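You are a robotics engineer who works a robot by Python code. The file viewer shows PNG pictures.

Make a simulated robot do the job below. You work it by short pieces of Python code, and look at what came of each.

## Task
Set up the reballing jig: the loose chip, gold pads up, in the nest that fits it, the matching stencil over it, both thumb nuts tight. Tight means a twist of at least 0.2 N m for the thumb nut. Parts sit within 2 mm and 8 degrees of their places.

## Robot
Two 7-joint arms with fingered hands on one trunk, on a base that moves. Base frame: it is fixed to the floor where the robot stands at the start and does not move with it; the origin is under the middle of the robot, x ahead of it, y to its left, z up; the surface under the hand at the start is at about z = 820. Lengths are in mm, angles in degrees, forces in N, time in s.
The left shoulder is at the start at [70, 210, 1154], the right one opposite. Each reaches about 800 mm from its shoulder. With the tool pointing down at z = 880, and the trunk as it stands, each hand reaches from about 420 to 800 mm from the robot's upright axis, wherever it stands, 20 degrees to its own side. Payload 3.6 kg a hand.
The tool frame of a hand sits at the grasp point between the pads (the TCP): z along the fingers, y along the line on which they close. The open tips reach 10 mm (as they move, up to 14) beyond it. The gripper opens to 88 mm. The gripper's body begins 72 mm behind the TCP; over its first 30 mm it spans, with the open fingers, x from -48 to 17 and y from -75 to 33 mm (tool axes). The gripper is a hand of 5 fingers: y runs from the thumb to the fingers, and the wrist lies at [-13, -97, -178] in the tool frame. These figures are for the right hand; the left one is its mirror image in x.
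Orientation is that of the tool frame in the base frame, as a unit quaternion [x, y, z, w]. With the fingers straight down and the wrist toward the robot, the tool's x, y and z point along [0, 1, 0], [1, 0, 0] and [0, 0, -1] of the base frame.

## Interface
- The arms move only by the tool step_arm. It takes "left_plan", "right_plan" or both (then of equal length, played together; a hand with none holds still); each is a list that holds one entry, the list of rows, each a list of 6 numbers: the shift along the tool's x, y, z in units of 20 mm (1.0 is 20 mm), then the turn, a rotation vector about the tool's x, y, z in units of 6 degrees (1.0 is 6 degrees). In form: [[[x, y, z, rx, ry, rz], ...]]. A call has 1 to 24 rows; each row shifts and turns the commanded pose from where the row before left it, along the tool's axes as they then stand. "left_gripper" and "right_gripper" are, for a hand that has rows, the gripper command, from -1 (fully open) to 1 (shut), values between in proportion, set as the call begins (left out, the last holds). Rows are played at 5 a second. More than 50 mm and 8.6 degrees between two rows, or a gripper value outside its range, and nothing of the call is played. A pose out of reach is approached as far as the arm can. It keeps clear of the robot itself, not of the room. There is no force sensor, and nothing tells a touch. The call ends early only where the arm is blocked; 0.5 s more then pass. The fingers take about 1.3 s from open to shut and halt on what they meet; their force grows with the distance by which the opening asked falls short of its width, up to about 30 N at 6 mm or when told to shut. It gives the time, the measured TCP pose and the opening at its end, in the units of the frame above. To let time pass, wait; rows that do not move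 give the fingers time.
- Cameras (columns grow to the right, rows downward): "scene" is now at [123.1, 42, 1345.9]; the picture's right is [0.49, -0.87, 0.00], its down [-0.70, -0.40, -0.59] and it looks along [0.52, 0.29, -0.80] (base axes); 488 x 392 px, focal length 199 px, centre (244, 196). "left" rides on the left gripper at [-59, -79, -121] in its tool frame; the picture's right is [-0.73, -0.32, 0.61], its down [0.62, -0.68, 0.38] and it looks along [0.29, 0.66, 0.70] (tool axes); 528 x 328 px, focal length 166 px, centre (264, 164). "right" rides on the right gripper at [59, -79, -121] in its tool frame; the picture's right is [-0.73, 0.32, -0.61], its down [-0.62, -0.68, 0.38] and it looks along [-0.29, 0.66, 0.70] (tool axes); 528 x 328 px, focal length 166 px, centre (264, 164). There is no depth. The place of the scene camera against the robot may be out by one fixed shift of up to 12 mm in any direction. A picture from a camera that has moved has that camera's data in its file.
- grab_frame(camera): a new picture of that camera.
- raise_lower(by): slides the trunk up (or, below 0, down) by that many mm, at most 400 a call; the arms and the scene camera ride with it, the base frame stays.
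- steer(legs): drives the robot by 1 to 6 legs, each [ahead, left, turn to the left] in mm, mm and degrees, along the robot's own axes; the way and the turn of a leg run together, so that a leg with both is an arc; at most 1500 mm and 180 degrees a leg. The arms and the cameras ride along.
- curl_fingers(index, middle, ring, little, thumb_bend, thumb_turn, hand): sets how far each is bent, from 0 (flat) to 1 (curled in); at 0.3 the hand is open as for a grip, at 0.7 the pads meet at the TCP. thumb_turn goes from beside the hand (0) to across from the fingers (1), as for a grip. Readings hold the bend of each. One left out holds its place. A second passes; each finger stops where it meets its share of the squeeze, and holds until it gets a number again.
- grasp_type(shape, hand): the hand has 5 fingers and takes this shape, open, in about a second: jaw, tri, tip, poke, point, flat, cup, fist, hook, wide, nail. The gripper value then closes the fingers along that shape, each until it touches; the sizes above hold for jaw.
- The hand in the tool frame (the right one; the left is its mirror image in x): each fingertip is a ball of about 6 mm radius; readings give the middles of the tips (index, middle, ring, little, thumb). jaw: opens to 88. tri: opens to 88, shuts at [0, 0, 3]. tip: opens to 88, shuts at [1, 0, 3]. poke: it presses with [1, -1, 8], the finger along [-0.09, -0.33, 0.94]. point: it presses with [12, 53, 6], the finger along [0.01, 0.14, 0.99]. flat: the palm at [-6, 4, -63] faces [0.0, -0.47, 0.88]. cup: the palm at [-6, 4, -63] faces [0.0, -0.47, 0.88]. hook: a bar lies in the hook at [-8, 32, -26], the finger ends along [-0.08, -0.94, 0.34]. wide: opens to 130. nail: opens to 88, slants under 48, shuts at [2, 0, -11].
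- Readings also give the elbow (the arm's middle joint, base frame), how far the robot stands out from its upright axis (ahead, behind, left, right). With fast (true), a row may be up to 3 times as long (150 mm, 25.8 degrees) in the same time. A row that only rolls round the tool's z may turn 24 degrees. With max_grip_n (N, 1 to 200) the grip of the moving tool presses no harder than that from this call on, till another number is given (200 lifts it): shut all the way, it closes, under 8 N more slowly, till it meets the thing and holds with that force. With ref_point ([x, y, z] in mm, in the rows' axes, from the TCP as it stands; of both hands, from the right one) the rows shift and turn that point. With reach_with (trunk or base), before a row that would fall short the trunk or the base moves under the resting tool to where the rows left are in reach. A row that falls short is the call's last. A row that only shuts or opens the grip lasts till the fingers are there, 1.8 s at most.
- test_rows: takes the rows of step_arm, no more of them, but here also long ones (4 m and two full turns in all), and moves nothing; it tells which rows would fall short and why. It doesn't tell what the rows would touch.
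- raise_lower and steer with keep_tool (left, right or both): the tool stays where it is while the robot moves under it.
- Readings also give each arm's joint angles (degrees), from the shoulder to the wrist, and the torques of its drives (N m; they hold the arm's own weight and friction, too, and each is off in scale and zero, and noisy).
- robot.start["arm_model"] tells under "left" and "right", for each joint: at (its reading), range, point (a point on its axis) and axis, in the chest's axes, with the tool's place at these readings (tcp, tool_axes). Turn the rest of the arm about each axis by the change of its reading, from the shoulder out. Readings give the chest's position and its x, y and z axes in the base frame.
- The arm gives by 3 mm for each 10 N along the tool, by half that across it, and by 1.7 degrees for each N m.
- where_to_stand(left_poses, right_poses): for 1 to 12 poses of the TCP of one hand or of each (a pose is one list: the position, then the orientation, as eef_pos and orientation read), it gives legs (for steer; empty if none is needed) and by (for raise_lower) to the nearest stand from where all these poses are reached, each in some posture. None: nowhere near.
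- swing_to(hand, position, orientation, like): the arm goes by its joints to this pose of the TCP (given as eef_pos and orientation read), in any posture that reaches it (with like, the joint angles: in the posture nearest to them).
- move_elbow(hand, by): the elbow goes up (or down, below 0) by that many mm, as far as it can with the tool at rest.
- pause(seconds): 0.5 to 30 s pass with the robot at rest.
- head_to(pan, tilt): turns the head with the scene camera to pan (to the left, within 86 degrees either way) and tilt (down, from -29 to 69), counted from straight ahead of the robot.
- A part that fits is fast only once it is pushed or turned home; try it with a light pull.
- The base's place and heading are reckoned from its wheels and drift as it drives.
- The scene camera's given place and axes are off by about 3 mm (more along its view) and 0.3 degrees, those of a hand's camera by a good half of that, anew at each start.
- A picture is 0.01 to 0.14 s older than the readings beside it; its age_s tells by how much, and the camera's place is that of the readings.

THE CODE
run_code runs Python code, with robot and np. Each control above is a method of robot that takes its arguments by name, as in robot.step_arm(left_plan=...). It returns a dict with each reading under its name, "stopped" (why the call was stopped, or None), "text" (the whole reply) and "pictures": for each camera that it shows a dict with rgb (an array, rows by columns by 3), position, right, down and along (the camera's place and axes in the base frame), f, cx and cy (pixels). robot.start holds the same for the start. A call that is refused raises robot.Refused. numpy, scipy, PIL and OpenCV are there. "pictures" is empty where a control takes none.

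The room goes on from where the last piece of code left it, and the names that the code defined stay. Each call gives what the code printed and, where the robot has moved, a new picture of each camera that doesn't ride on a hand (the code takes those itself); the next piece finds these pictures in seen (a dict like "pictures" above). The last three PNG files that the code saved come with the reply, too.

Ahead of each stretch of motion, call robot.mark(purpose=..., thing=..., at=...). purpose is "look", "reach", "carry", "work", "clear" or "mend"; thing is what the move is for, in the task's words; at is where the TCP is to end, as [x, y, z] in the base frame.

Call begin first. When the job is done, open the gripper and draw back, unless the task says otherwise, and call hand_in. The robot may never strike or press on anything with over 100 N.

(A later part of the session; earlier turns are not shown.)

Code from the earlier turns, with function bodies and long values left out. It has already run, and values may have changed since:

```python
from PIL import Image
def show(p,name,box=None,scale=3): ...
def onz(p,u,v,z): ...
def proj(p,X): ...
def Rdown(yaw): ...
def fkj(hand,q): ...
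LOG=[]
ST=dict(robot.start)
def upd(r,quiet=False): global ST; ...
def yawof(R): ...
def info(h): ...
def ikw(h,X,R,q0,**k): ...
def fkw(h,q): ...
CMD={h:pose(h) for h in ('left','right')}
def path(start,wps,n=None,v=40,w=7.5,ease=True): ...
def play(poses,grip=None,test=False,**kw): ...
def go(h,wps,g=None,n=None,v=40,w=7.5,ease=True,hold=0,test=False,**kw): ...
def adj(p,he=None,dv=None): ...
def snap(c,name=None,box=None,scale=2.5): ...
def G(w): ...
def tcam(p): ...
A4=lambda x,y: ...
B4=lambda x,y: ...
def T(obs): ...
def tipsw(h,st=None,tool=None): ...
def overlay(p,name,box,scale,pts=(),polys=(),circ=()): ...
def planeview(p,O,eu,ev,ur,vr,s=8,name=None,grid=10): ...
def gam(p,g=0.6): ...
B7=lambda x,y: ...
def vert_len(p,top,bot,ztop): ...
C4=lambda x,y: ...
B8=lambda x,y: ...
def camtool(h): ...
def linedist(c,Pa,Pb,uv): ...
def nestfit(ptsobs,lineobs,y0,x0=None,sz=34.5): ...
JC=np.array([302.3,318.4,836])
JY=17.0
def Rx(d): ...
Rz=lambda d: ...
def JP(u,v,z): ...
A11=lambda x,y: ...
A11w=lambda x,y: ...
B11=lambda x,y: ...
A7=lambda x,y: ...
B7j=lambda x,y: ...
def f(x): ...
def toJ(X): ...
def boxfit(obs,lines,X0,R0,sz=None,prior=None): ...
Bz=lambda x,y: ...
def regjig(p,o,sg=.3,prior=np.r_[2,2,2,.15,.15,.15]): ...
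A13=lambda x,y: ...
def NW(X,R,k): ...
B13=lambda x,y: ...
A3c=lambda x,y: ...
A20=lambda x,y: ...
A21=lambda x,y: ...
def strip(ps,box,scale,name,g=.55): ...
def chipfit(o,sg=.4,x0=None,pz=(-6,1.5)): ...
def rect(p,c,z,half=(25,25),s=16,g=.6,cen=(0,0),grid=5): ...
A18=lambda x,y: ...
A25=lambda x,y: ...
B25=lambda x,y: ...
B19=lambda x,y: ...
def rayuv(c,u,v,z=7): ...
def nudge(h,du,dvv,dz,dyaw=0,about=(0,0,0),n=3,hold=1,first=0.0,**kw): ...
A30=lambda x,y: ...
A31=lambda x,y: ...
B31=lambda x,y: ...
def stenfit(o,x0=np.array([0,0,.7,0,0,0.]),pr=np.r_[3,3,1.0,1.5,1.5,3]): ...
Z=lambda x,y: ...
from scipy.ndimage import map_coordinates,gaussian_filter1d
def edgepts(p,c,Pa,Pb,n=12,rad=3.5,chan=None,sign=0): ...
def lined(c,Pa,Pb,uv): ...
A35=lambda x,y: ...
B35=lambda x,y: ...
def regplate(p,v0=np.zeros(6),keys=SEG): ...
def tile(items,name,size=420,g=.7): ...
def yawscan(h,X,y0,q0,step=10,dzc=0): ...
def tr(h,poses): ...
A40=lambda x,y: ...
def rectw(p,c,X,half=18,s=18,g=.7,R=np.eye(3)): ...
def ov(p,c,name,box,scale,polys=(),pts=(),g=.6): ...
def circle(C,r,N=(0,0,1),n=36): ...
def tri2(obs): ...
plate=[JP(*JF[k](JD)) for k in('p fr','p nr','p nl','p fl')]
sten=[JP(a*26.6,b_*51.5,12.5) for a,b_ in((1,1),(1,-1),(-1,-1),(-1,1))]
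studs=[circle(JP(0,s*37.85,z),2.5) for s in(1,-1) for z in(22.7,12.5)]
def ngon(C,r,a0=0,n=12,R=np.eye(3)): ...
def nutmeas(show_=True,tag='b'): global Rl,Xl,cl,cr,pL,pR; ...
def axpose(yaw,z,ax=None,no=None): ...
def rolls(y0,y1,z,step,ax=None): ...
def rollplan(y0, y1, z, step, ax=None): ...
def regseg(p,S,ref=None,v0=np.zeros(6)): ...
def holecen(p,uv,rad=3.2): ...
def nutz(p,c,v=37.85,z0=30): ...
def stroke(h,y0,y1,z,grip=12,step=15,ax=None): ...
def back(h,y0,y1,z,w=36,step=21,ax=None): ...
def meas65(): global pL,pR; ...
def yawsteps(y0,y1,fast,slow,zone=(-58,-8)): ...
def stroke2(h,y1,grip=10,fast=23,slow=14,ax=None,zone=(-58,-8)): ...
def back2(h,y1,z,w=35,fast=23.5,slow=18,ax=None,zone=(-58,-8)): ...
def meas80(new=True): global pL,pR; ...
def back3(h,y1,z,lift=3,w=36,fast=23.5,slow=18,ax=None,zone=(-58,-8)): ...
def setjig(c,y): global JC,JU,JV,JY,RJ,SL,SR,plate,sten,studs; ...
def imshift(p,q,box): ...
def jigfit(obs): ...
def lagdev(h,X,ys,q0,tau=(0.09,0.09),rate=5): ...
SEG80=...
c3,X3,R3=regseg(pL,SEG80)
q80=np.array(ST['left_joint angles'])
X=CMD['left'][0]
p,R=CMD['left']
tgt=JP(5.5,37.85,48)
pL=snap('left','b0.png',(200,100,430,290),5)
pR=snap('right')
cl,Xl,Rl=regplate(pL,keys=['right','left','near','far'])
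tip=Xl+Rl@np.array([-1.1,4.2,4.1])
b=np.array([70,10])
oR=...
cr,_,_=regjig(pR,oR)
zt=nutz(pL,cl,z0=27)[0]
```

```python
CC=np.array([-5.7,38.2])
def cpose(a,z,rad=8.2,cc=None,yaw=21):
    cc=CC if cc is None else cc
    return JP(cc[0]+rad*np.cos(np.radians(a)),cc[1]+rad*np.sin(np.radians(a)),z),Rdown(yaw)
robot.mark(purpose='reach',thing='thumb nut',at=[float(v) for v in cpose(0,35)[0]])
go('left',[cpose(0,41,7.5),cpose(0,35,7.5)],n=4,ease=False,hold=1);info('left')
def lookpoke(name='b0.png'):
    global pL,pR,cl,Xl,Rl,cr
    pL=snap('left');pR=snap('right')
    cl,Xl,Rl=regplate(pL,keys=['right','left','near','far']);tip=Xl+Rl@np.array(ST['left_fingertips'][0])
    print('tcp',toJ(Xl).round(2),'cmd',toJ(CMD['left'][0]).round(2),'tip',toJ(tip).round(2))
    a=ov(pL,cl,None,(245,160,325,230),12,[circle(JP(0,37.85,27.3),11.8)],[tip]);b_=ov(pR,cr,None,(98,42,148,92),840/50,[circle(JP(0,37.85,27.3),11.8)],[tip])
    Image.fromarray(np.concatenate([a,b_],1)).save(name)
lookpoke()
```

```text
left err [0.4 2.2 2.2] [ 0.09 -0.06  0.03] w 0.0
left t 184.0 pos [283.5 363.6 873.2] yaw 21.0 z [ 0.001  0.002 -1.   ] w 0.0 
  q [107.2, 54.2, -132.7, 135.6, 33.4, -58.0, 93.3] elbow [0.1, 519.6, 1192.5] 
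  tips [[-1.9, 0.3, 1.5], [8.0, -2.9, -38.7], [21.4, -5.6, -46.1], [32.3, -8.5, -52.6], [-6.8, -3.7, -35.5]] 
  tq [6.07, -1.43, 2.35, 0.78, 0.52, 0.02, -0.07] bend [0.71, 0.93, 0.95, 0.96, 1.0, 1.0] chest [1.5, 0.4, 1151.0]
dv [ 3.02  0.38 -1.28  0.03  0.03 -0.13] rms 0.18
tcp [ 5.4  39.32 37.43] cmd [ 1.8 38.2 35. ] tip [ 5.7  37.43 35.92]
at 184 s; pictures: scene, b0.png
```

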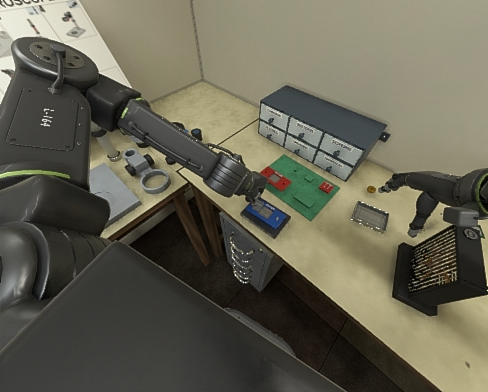

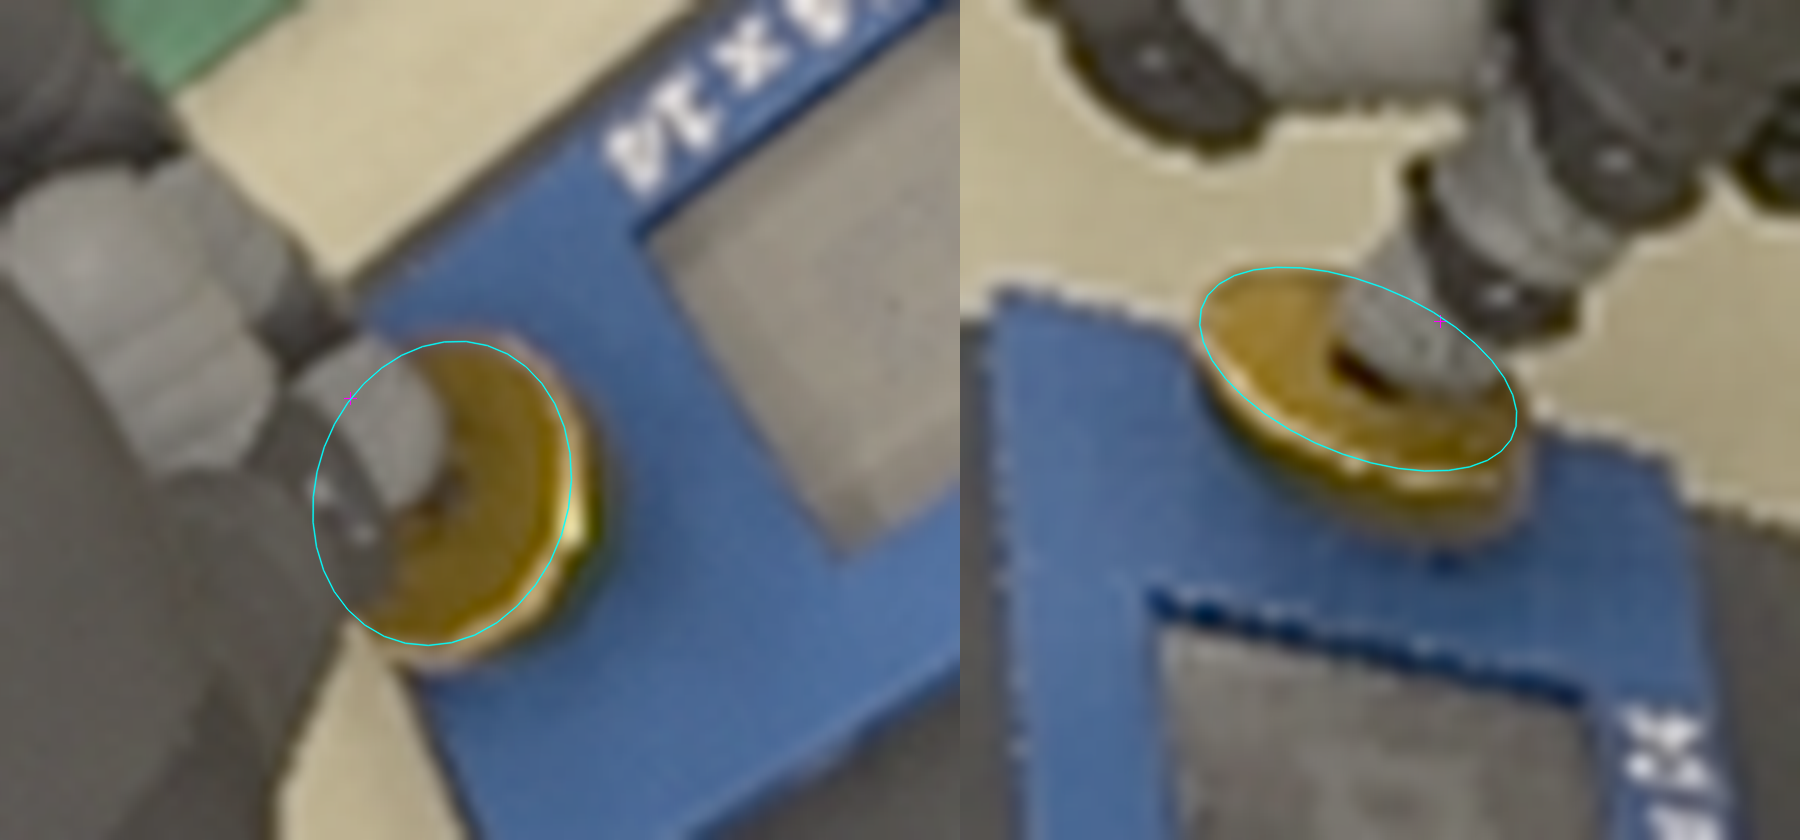

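```python
CC=np.array([-1.3,38.45])
def crank(a0,turns,z0,z1,n,rad=8.2,cc=None,yaw=21,h='left'):
    t=np.arange(1,n+1)/n
    poses=[cpose(a0-360*turns*ti,z0+(z1-z0)*ti,rad,cc,yaw) for ti in t]
    r=play({h:poses});print(' stop',r['stopped'],'t',r['time'],'tq',r[h+'_joint torques'],'tip',r[h+'_fingertips'][0]);return a0-360*turns
robot.mark(purpose='work',thing='thumb nut',at=[float(v) for v in cpose(0,34.5)[0]])
ang=crank(0,2,36.2,34.6,24)
lookpoke();print(nutz(pL,cl,z0=26))
```

```text
left err [0.3 1.8 2.5] [0.16 0.03 0.03] w 0.0
 stop None t 189.3 tq [6.99, -2.63, 4.51, 0.52, -0.08, 0.51, 0.08] tip [-1.7, -4.0, 1.7]
dv [ 2.34  0.33 -1.03  0.03  0.07 -0.04] rms 0.16
tcp [10.66 39.77 36.04] cmd [ 6.9  38.45 34.6 ] tip [ 6.66 38.07 34.34]
(np.float64(27.75), np.float64(0.32))
at 189 s; pictures: scene, b0.png
```

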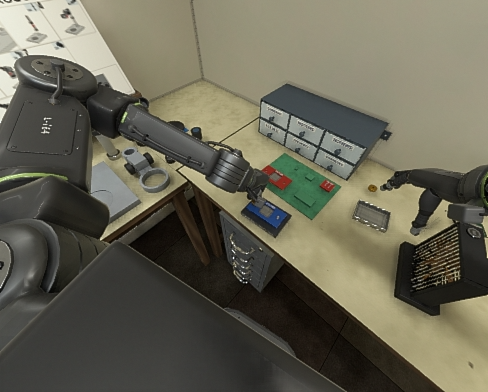

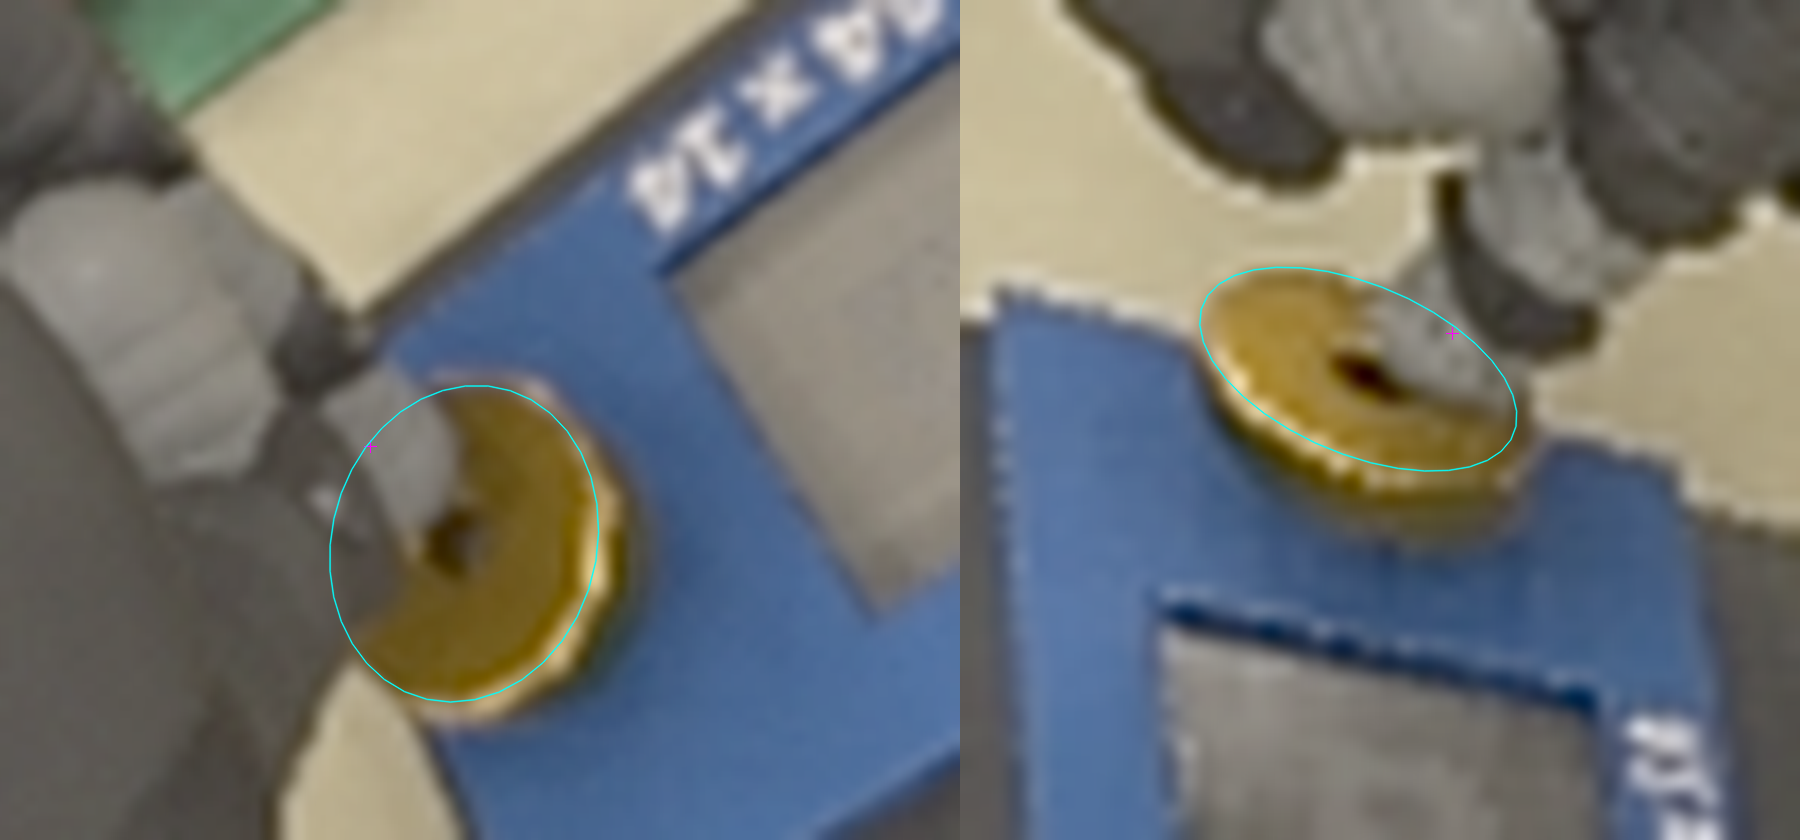

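```python
def rimfit(p,c,z0,v=37.85,rad=12.0,angs=None,ret=False):
    # ridge of the bright chamfer on the camera's side; returns mean radius on plane z0 and the height at which it equals rad
    g=p['rgb'].astype(float)@np.array([.6,.6,-.2]);A=JP(0,v,0);d=c['position']-A;az=np.degrees(np.arctan2(d[1],d[0]))
    pts=[]
    for a in (np.arange(-5,76,5) if angs is None else angs):
        e=np.array([np.cos(np.radians(az+a)),np.sin(np.radians(az+a)),0]);rr=np.arange(9,16,.05)
        uv=proj(c,A+[0,0,z0]+rr[:,None]*e);pr=map_coordinates(g,[uv[:,1]-.5,uv[:,0]-.5],order=3)
        pts.append(uv[np.argmax(gaussian_filter1d(pr,5))])
    f=lambda z:np.mean([np.linalg.norm((onz(c,u,v_,836+z)-A)[:2]) for u,v_ in pts])
    zs=np.arange(20,36,.05);return round(zs[np.argmin([abs(f(z)-rad) for z in zs])],2),round(f(z0),2)
Ls=[p for p in LOG if p['cam']=='left'][-3:];ims=[]
for p in Ls:
    c,_,_=regplate(p,keys=['right','left','near','far']);print(rimfit(p,c,27.3))
    ims.append(np.array(rect(gam(p,.7),c,27.3,18,16,(0,37.85),0)) if False else None)
```

```text
dv [ 2.48  0.73 -1.41  0.01 -0.03 -0.08] rms 0.24
(np.float64(27.7), np.float64(11.85))
dv [ 3.02  0.38 -1.28  0.03  0.03 -0.13] rms 0.18
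(np.float64(27.45), np.float64(11.93))
dv [ 2.34  0.33 -1.03  0.03  0.07 -0.04] rms 0.16
(np.float64(27.7), np.float64(11.83))
at 189 s; pictures: none, as the robot has not moved
```

```python
ims=[];cs=[]
for p in Ls:
    c,_,_=regplate(p,keys=['right','left','near','far']);cs.append(c)
    ims.append(rect(p,c,27.3,(18,18),16,.7,(0,37.85),5))
Rs=[p for p in LOG if p['cam']=='right'][-3:];ims2=[]
for p in Rs:
    print(imshift(Rs[0],p,(85,90,165,135)))
    ims2.append(rect(p,cr,27.3,(18,18),16,.7,(0,37.85),5))
Image.fromarray(np.concatenate([np.concatenate(ims,1),np.concatenate(ims2,1)],0)).save('b0.png')
```

```text
dv [ 2.48  0.73 -1.41  0.01 -0.03 -0.08] rms 0.24
dv [ 3.02  0.38 -1.28  0.03  0.03 -0.13] rms 0.18
dv [ 2.34  0.33 -1.03  0.03  0.07 -0.04] rms 0.16
(array([-0., -0.], dtype=float32), 1.0)
(array([ 0.22, -0.15], dtype=float32), 0.975)
(array([0.38, 0.25], dtype=float32), 0.956)
at 189 s; pictures: b0.png
```

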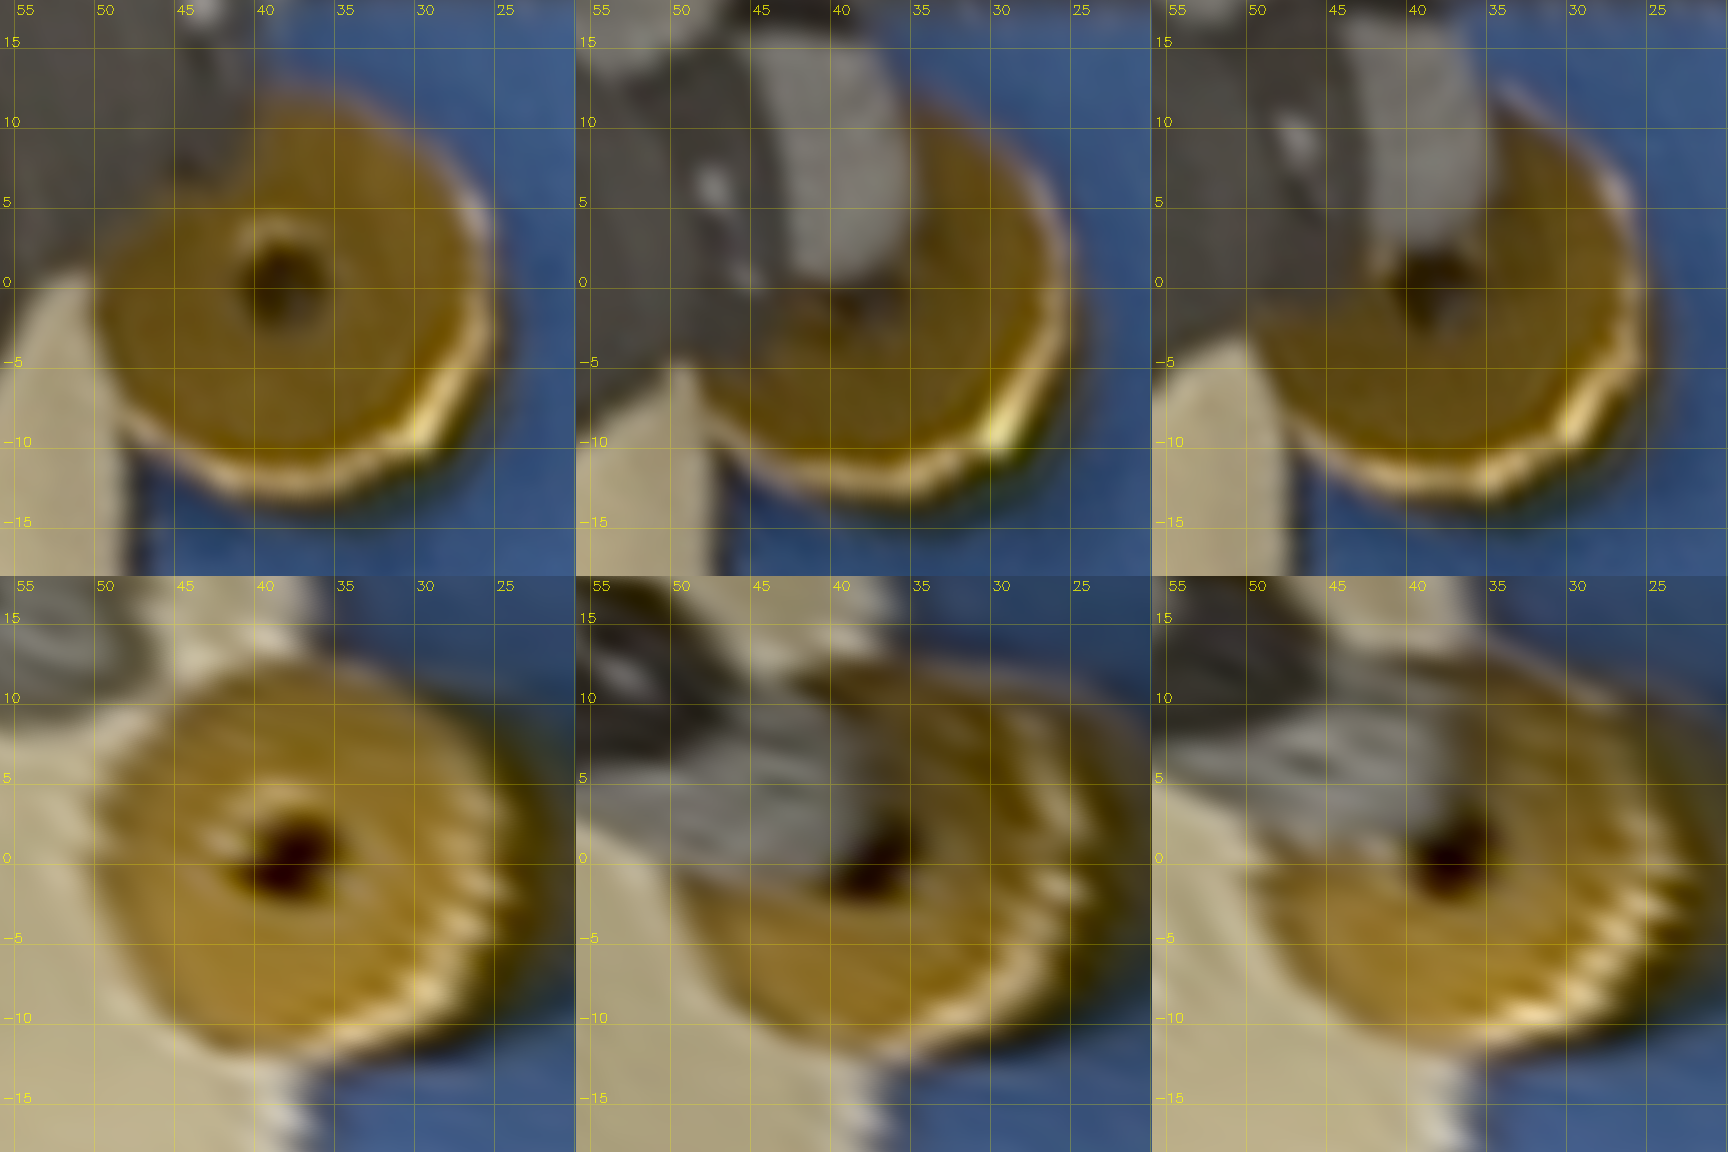

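```python
def mz(h,q,tq):
    p,R,J,ps=fkj(h,np.array(q,float));A=J[3:,4:7]
    A=A/np.linalg.norm(A,axis=0)
    M=np.linalg.solve(A.T,np.array(tq[4:7],float));r=p-ps[5];r/=np.linalg.norm(r)
    return round(float(M@r/(r@R[:,2])),3),(R.T@M).round(2)
D=[([103.6, 55.9, -125.0, 135.9, 37.4, -58.9, 85.4],[10.59,-1.68,6.71,0.36,-0.42,0.07,-0.02],'free'),
([101.3, 55.3, -125.2, 134.3, 35.2, -58.0, 86.0],[9.79,-0.57,6.29,0.81,-0.58,0.05,0.03],'free'),
([100.8, 55.3, -125.2, 134.3, 34.5, -58.1, 86.4],[10.07,-0.53,6.34,0.61,-0.46,0.05,-0.01],'free'),
([109.1, 30.7, -133.6, 130.0, 53.5, -81.2, 141.7],[11.61,-1.02,5.6,-0.27,-0.3,-0.38,-0.01],'free65'),
([108.8, 30.7, -134.0, 130.0, 52.8, -81.0, 142.0],[12.43,-0.84,5.72,-0.17,-0.37,-0.33,0.05],'free65'),
([111.5, 23.5, -136.1, 125.7, 65.1, -81.4, 154.5],[11.9,-0.66,5.08,-0.58,-0.19,-0.44,-0.03],'free80'),
([92.8, 41.9, -113.2, 93.1, 129.3, -75.5, -107.0],[12.28,-0.59,5.23,0.34,0.39,-0.45,0.03],'s1'),
([93.2, 41.8, -113.2, 92.6, 129.6, -76.0, -107.1],[14.37,-0.49,7.79,0.23,0.72,0.03,0.0],'s2')]
qe=[93,39.5,-113.5,90.5,129,-79.5,-112]
for i,t in enumerate([[0.57,-0.32,0.03],[-0.51,-0.75,0.07],[0.11,-0.87,0.07],[-0.07,-1.05,0.13],[-0.07,-0.93,0.1],[1.26,-0.22,-0.06],[-0.66,-1.37,0.16]]): D.append((qe,[0]*4+t,'s%d'%(i+3)))
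for q,t,n in D: print(n,mz('left',q,t))
```

```text
free (0.062, array([-0.48, -0.01,  0.03]))
free (0.016, array([-0.7 , -0.02, -0.02]))
free (0.052, array([-0.54, -0.01,  0.02]))
free65 (0.046, array([-0.49,  0.  ,  0.01]))
free65 (-0.005, array([-0.5 , -0.11,  0.02]))
free80 (0.064, array([-0.48,  0.03,  0.01]))
s1 (0.055, array([-0.51, -0.27,  0.17]))
s2 (0.008, array([-0.7 ,  0.2 , -0.15]))
s3 (0.026, array([-0.65, -0.08,  0.03]))
s4 (0.055, array([ 0.21, -0.76,  0.48]))
s5 (0.079, array([-0.42, -0.66,  0.41]))
s6 (0.043, array([-0.31, -0.88,  0.5 ]))
s7 (0.055, array([-0.27, -0.78,  0.46]))
s8 (0.112, array([-1.28,  0.26, -0.12]))
s9 (0.065, array([ 0.14, -1.32,  0.79]))
at 189 s; pictures: none, as the robot has not moved
```

```python
AXJ=np.array([-1.6,37.0])
robot.mark(purpose='reach',thing='thumb nut',at=[float(v) for v in JP(*AXJ,24.8)])
p,R=CMD['left']
go('left',[(p+[0,0,6],R),(JP(*AXJ,48),Rdown(30))],n=3,ease=False)
r=upd(robot.grasp_type(shape='tri',hand='left'))
go('left',[(JP(*AXJ,24.8),Rdown(30))],g=G(38),n=6,hold=1);info('left')
def lookgrip(name='b0.png',reg=True):
    global pL,pR,cl,Xl,Rl
    pL=snap('left');pR=snap('right')
    if reg:
        cl,Xl,Rl=regplate(pL,keys=['right','left','near','far'])
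        print('tcp',toJ(Xl).round(2),'yaw',round(yawof(Rl),2),'cmd',toJ(CMD['left'][0]).round(2),'nut in tool',(Rl.T@(JP(0,37.85,27.4)-Xl)).round(1))
    print('Mz',mz('left',ST['left_joint angles'],ST['left_joint torques']))
    a=ov(pL,cl,None,(240,155,320,235),11,[circle(JP(0,37.85,27.4),3.2)]);b_=ov(pR,cr,None,(75,30,185,140),8,[plate])
    Image.fromarray(np.concatenate([a,b_],1)).save(name)
lookgrip()
```

```text
left err [ 1.8  0.4 -0.7] [-0.2   0.11 -0.16] w 0.0
left err [1.1 1.4 0.4] [-0.08  0.31 -0.16] w 38.5
left t 193.2 pos [281.4 360.5 861.2] yaw 29.8 z [-0.005 -0.001 -1.   ] w 38.5 
  q [96.3, 53.9, -123.3, 135.4, 31.8, -68.6, 98.8] elbow [7.3, 520.7, 1158.3] 
  tips [[-6.3, 24.6, 3.9], [7.4, 26.9, 3.4], [21.4, -5.6, -46.1], [30.5, -7.2, -52.0], [-0.3, -24.5, 2.9]] 
  tq [7.87, -1.21, 4.47, 0.85, -0.03, 0.07, 0.03] bend [0.52, 0.52, 0.95, 0.96, 0.53, 1.0] chest [3.4, 1.2, 1154.0]
dv [ 1.91 -0.09 -0.89  0.05  0.07 -0.1 ] rms 0.35
tcp [ 2.6  37.76 24.64] yaw 29.65 cmd [-1.6 37.  24.8] nut in tool [ 0.5 -2.6 -2.7]
Mz (-0.019, array([-0.03, -0.08,  0.02]))
at 193 s; pictures: scene, b0.png
```

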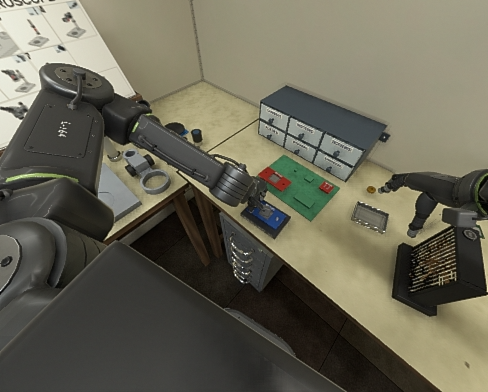

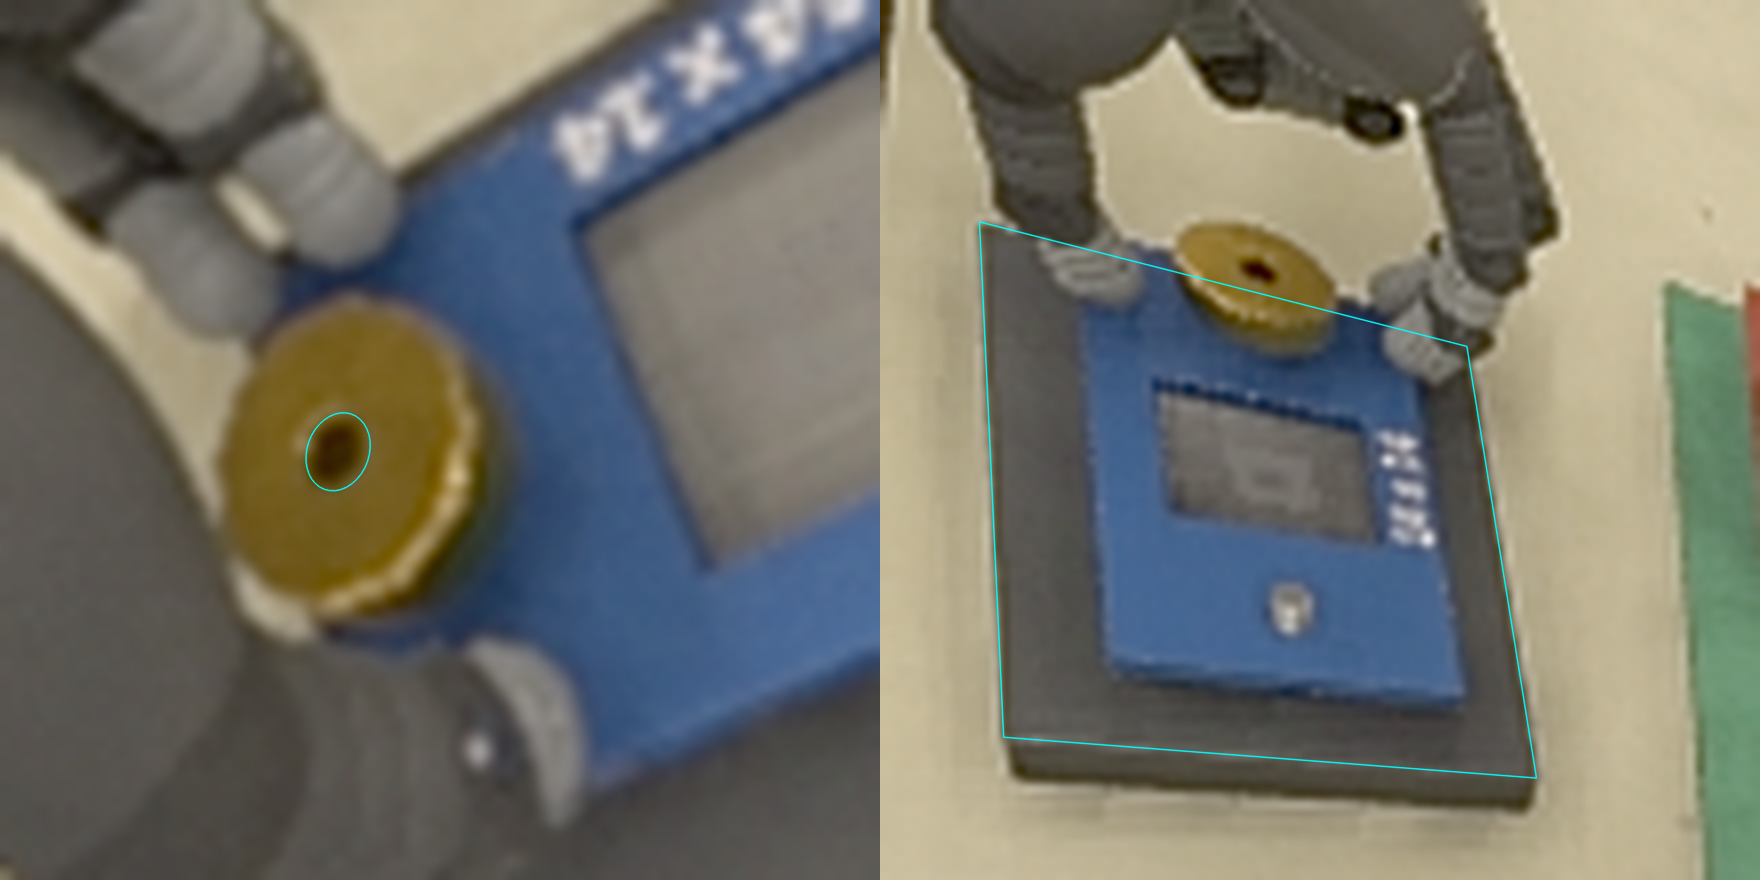

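```python
robot.mark(purpose='work',thing='thumb nut',at=[float(v) for v in JP(-2.6,37,26.2)])
AXJ=np.array([-2.8,37.1])
P0=JP(*AXJ,26.3)
play({'left':[(P0,Rdown(30))]})
play({'left':[(P0,Rdown(30))]},{'left':1},max_grip_n=30);info('left');print('Mz',mz('left',ST['left_joint angles'],ST['left_joint torques']))
g0=snap('left')
play({'left':[(P0,Rdown(y)) for y in(26,22,18)]});info('left')
lookgrip()
strip([g0,pL],(245,165,305,225),14,'b1.png',.6)
```

```text
left err [ 0.6  1.2 -0.5] [-0.04  0.16 -0.26] w 37.8
left err [-0.6  1.1 -1.4] [-0.14  0.21 -0.41] w 19.7
left t 195.4 pos [278.5 359.9 860.9] yaw 29.6 z [-0.004 -0.002 -1.   ] w 19.7 
  q [96.3, 54.3, -123.4, 135.9, 31.7, -68.6, 98.6] elbow [5.8, 518.1, 1156.6] 
  tips [[-7.5, 15.6, 1.8], [8.2, 14.0, 2.5], [21.3, -6.0, -49.3], [29.7, -7.0, -54.9], [0.8, -13.8, 1.1]] 
  tq [12.47, -0.08, 8.3, -0.2, -1.36, -0.03, 0.1] bend [0.62, 0.63, 0.97, 0.98, 0.62, 1.0] chest [1.7, 1.5, 1152.0]
Mz (0.025, array([-1.49, -0.22,  0.04]))
left err [-0.4  3.2 -0.8] [ 0.09 -0.07  0.23] w 17.0
left t 196.7 pos [278.7 362.  861.5] yaw 18.2 z [ 0.001  0.002 -1.   ] w 17.0 
  q [99.0, 58.6, -124.9, 135.8, 32.5, -58.8, 85.7] elbow [-15.1, 524.1, 1157.8] 
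  tips [[-7.7, 18.7, 3.8], [8.7, 6.8, 0.3], [21.3, -6.0, -54.1], [30.6, -5.0, -58.7], [-0.5, -11.2, 0.6]] 
  tq [11.19, -2.45, 8.98, 1.77, -0.85, 1.03, 0.11] bend [0.59, 0.71, 1.0, 1.0, 0.62, 1.0] chest [1.0, 3.2, 1145.6]
dv [-1.35 -0.09 -0.77 -0.02  0.04  1.35] rms 0.21
tcp [-2.03 43.06 24.31] yaw 19.45 cmd [-2.8 37.1 26.3] nut in tool [-5.2  2.2 -3.1]
Mz (0.114, array([-1.13, -0.82,  0.48]))
at 197 s; pictures: scene, b0.png, b1.png
```

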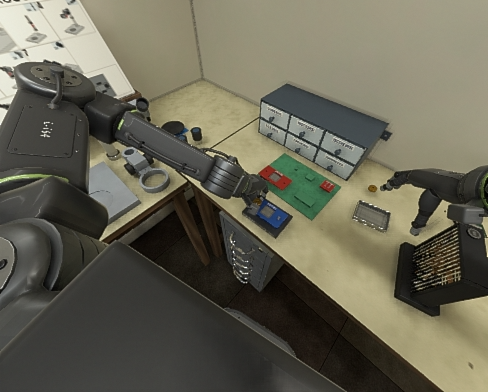

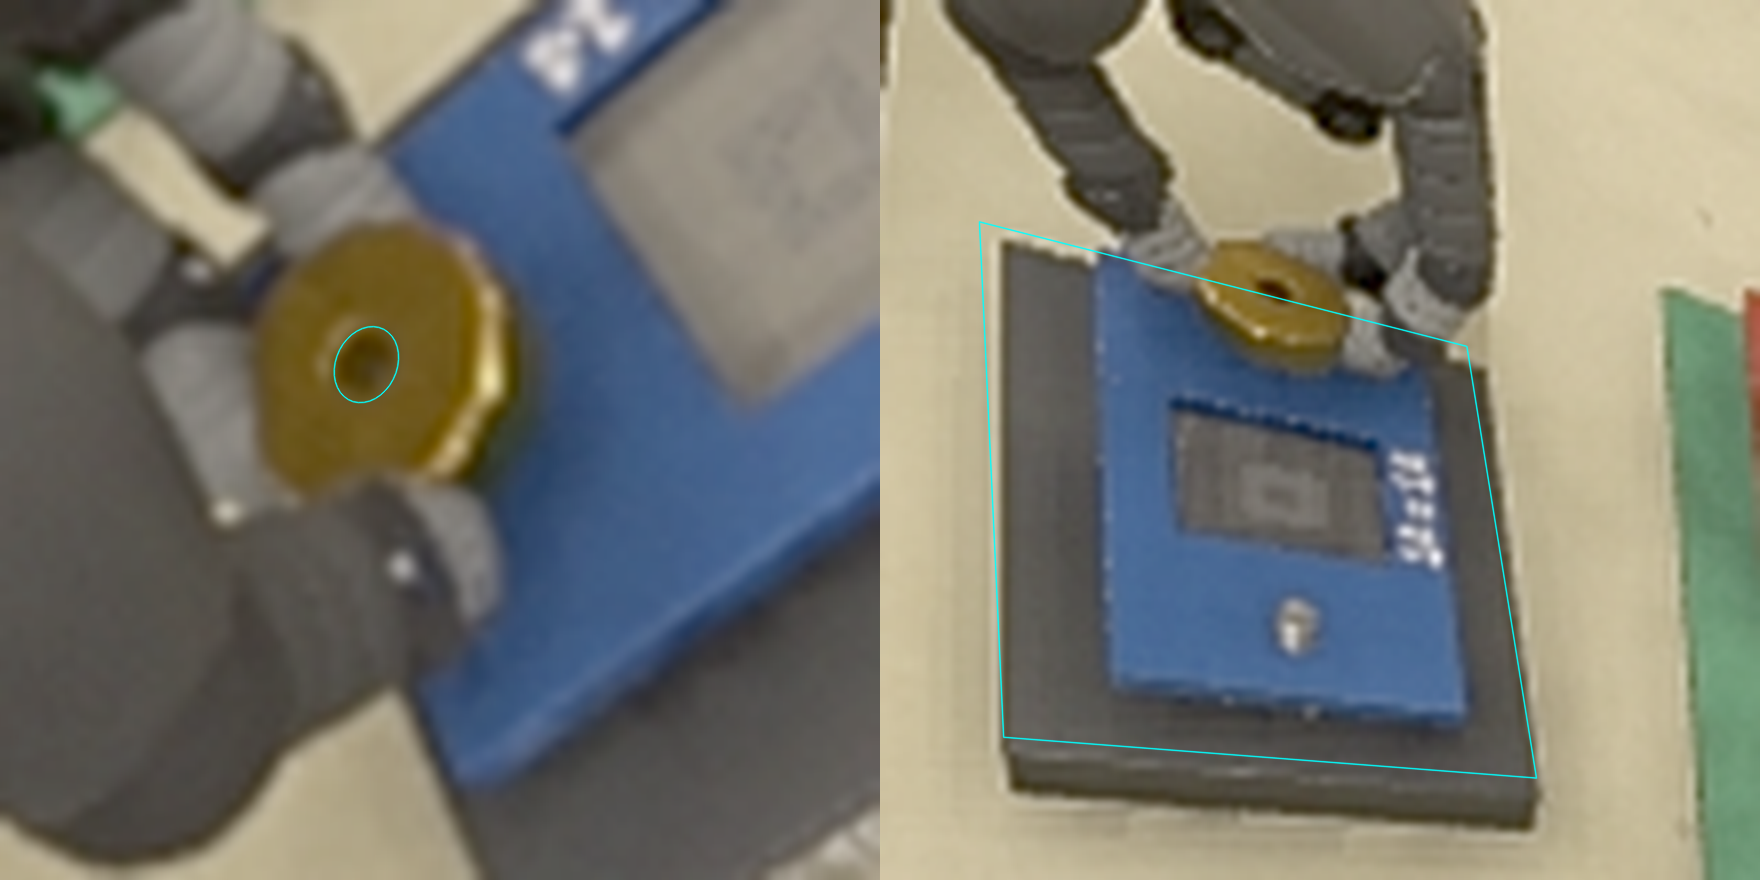

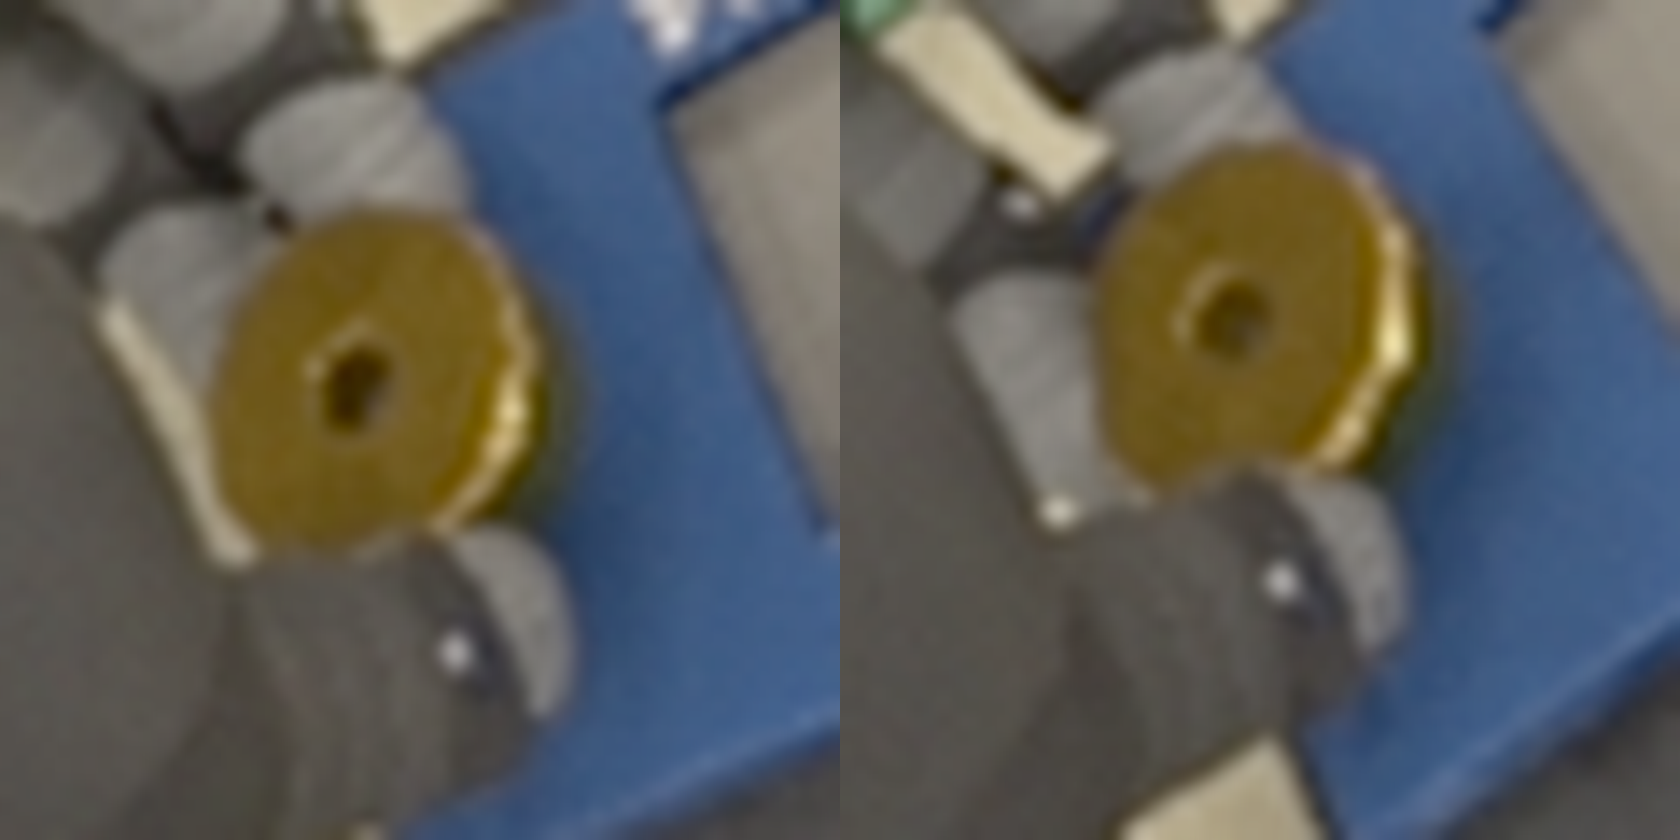

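```python
robot.mark(purpose='mend',thing='thumb nut',at=[float(v) for v in JP(0,35,47)])
p,R=CMD['left']
play({'left':[(p,R),(p+[0,0,5],R),(JP(-1,35.5,40),Rdown(24)),(JP(0,35,47),Rdown(30))]},{'left':G(42)})
r=upd(robot.grasp_type(shape='tip',hand='left'));info('left')
pL=snap('left','b0.png',(200,100,450,300),5);pR=snap('right');ov(pR,cr,'b1.png',(70,10,190,150),8,[plate]);
```

```text
left err [-0.2  1.5  1.6] [-0.2   0.11  0.1 ] w 42.1
left t 200.1 pos [282.3 359.3 884.5] yaw 30.0 z [-0.004 -0.002 -1.   ] w 77.4 
  q [99.5, 55.3, -120.1, 137.6, 37.6, -70.6, 96.1] elbow [1.2, 522.4, 1160.5] 
  tips [[0.2, 48.6, 2.2], [7.9, -2.9, -36.4], [21.5, -6.1, -46.5], [31.1, -6.4, -50.7], [0.4, -49.6, 1.0]] 
  tq [9.94, -0.58, 6.23, 0.71, -0.52, -0.04, 0.0] bend [0.32, 0.91, 0.95, 0.96, 0.34, 0.98] chest [2.3, 2.0, 1146.3]
at 202 s; pictures: scene, b0.png, b1.png
```

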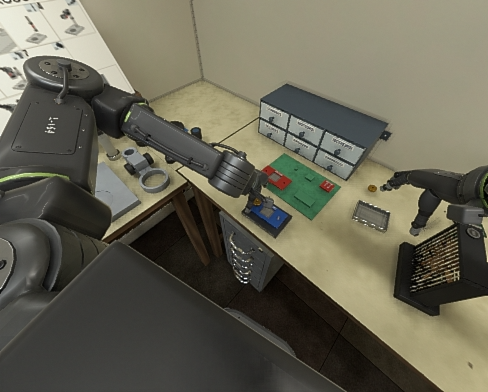

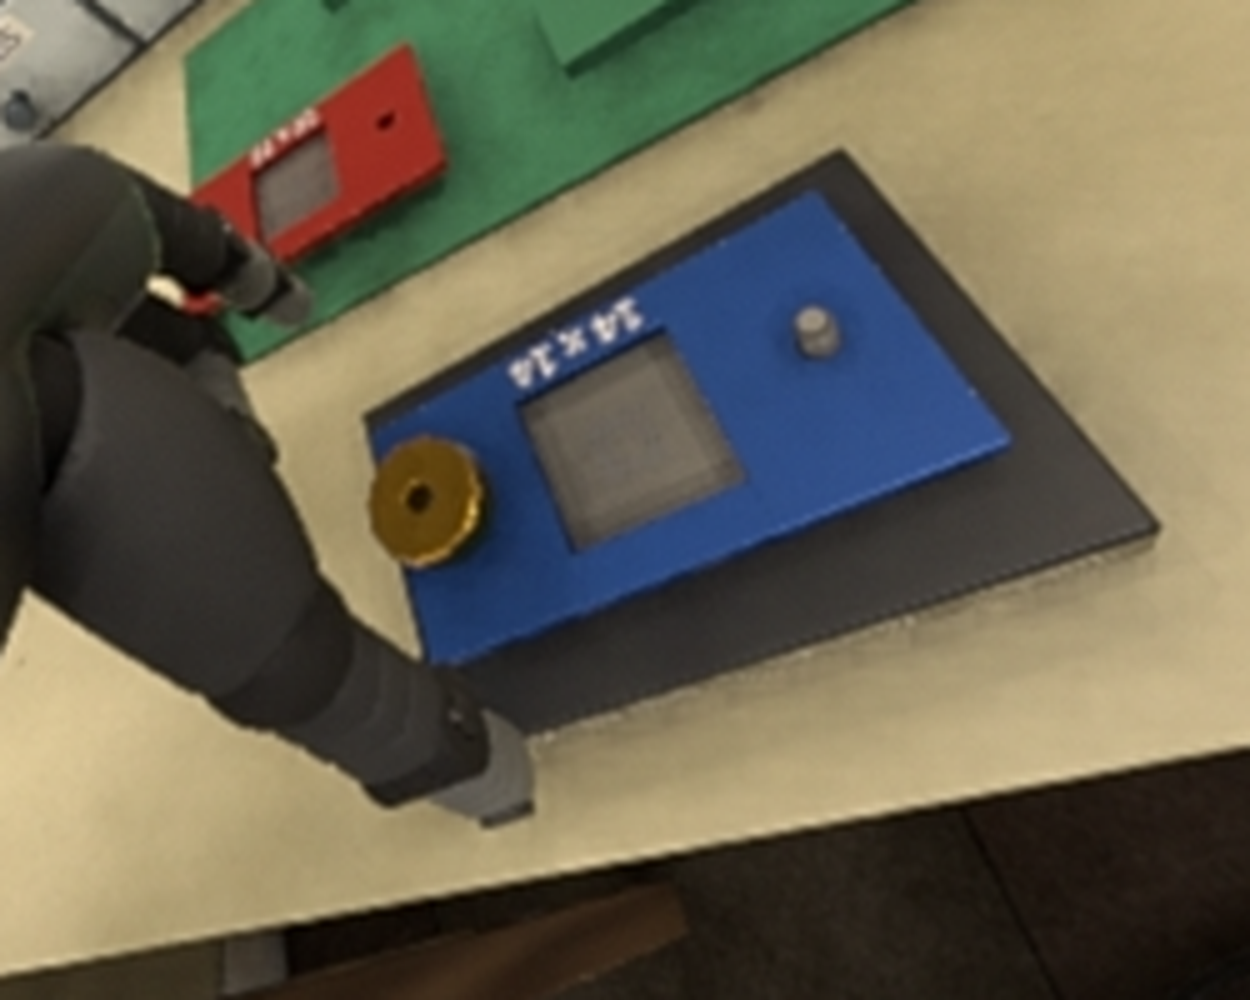

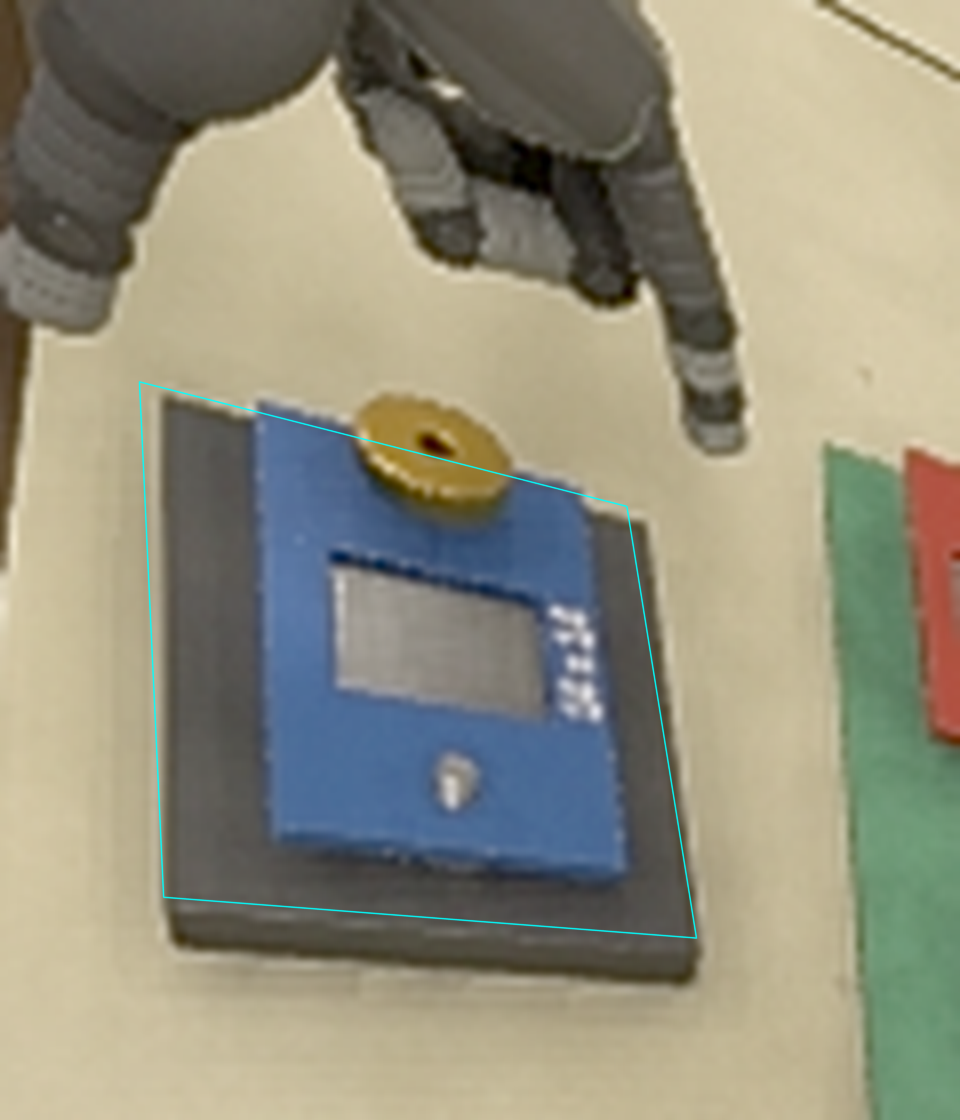

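```python
print(imshift(Rs[0],pR,(172,72,230,160)))
b=np.array([70,10]);oR={'p nl':b+np.array([162,399])/8,'p fl':b+np.array([644,522])/8,'p nr':b+np.array([168,907])/8,'p fr':b+np.array([699,948])/8}
b=np.array([200,100]);oL={'p fl':b+np.array([362,413])/5,'p fr':b+np.array([841,147])/5,'p nr':b+np.array([1161,526])/5,'st r':b+np.array([813,321])/5}
xr=jigfit([(cr,oR,1)]);xl=jigfit([(adj(pL,None,np.array([1.2,0.2,-1.0,0,0,0])),oL,1)])
setjig([(xr[0]+xl[0])/2,(xr[1]+xl[1])/2,836],(xr[2]+xl[2])/2)
cl,Xl,Rl=regplate(pL,keys=['right','near','far'])
print(JC,JY,'tcp',toJ(Xl).round(2),'cmd',toJ(CMD['left'][0]).round(2),nutz(pL,cl,z0=27))
info('right')
HP=JP(34,-55,0)
for y in (85,95,105):
    q,e=ikw('right',HP+[0,0,9],Rdown(y),np.array(ST['right_joint angles']),it=100,margin=1);p,R,ps=fkw('right',q);print(y,q.round(0),round(e,1),'elbow',ps[3].round(0),'wrist',ps[5].round(0),'cam',(p+R@[59,-79,-121]).round(0))
tr('right',path(CMD['right'],[(HP+[10,-20,70],Rdown(95)),(HP+[0,0,25],Rdown(95)),(HP+[0,0,5],Rdown(95))]))
```

```text
(array([-0.03, -0.  ], dtype=float32), 0.998)
[297.64 323.13  19.68] [-0.1 -0.5 -0.  -0.  -0.  -0.1  0.3  0.6]
[296.88 323.07  19.37] [-0.1  0.2  0.1 -0.1 -0.   0.1 -0.1 -0.2]
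dv [ 1.34  0.19 -0.45 -0.    0.    0.07] rms 1.88
[297.26460283 323.09970967 836.        ] 19.525216096854535 tcp [ 0.72 38.82 47.3 ] cmd [-2.31 37.63 47.  ] (np.float64(27.8), np.float64(0.48))
right t 200.1 pos [ 451.   126.7 1009.7] yaw 65.0 z [-0.002  0.    -1.   ] w 87.5 
  q [118.8, 54.6, -113.6, 128.6, 77.2, -51.6, 46.0] elbow [440.0, -257.8, 1230.8] 
  tips [[4.4, 49.2, 1.9], [-9.0, 49.6, 3.7], [-22.6, 50.7, 0.2], [-35.9, 47.3, -15.9], [-0.6, -50.1, 0.9]] 
  tq [9.42, -2.98, 6.58, -2.12, -0.21, 0.27, 0.0] bend [0.3, 0.3, 0.3, 0.3, 0.3, 0.97] chest [2.3, 2.0, 1146.3]
85 [  94.   18. -117.  108.   50.  -38.   59.] 0.1 elbow [ 462.  -54. 1152.] wrist [ 352.  185. 1023.] cam [282. 209. 966.]
95 [  95.   18. -119.  105.   60.  -30.   42.] 0.1 elbow [ 462.  -54. 1159.] wrist [ 369.  187. 1023.] cam [296. 199. 966.]
105 [  97.   16. -122.  102.   78.  -23.   19.] 0.0 elbow [ 459.  -50. 1170.] wrist [ 385.  192. 1023.] cam [311. 191. 966.]
every row is in reach
at 204 s; pictures: scene
```

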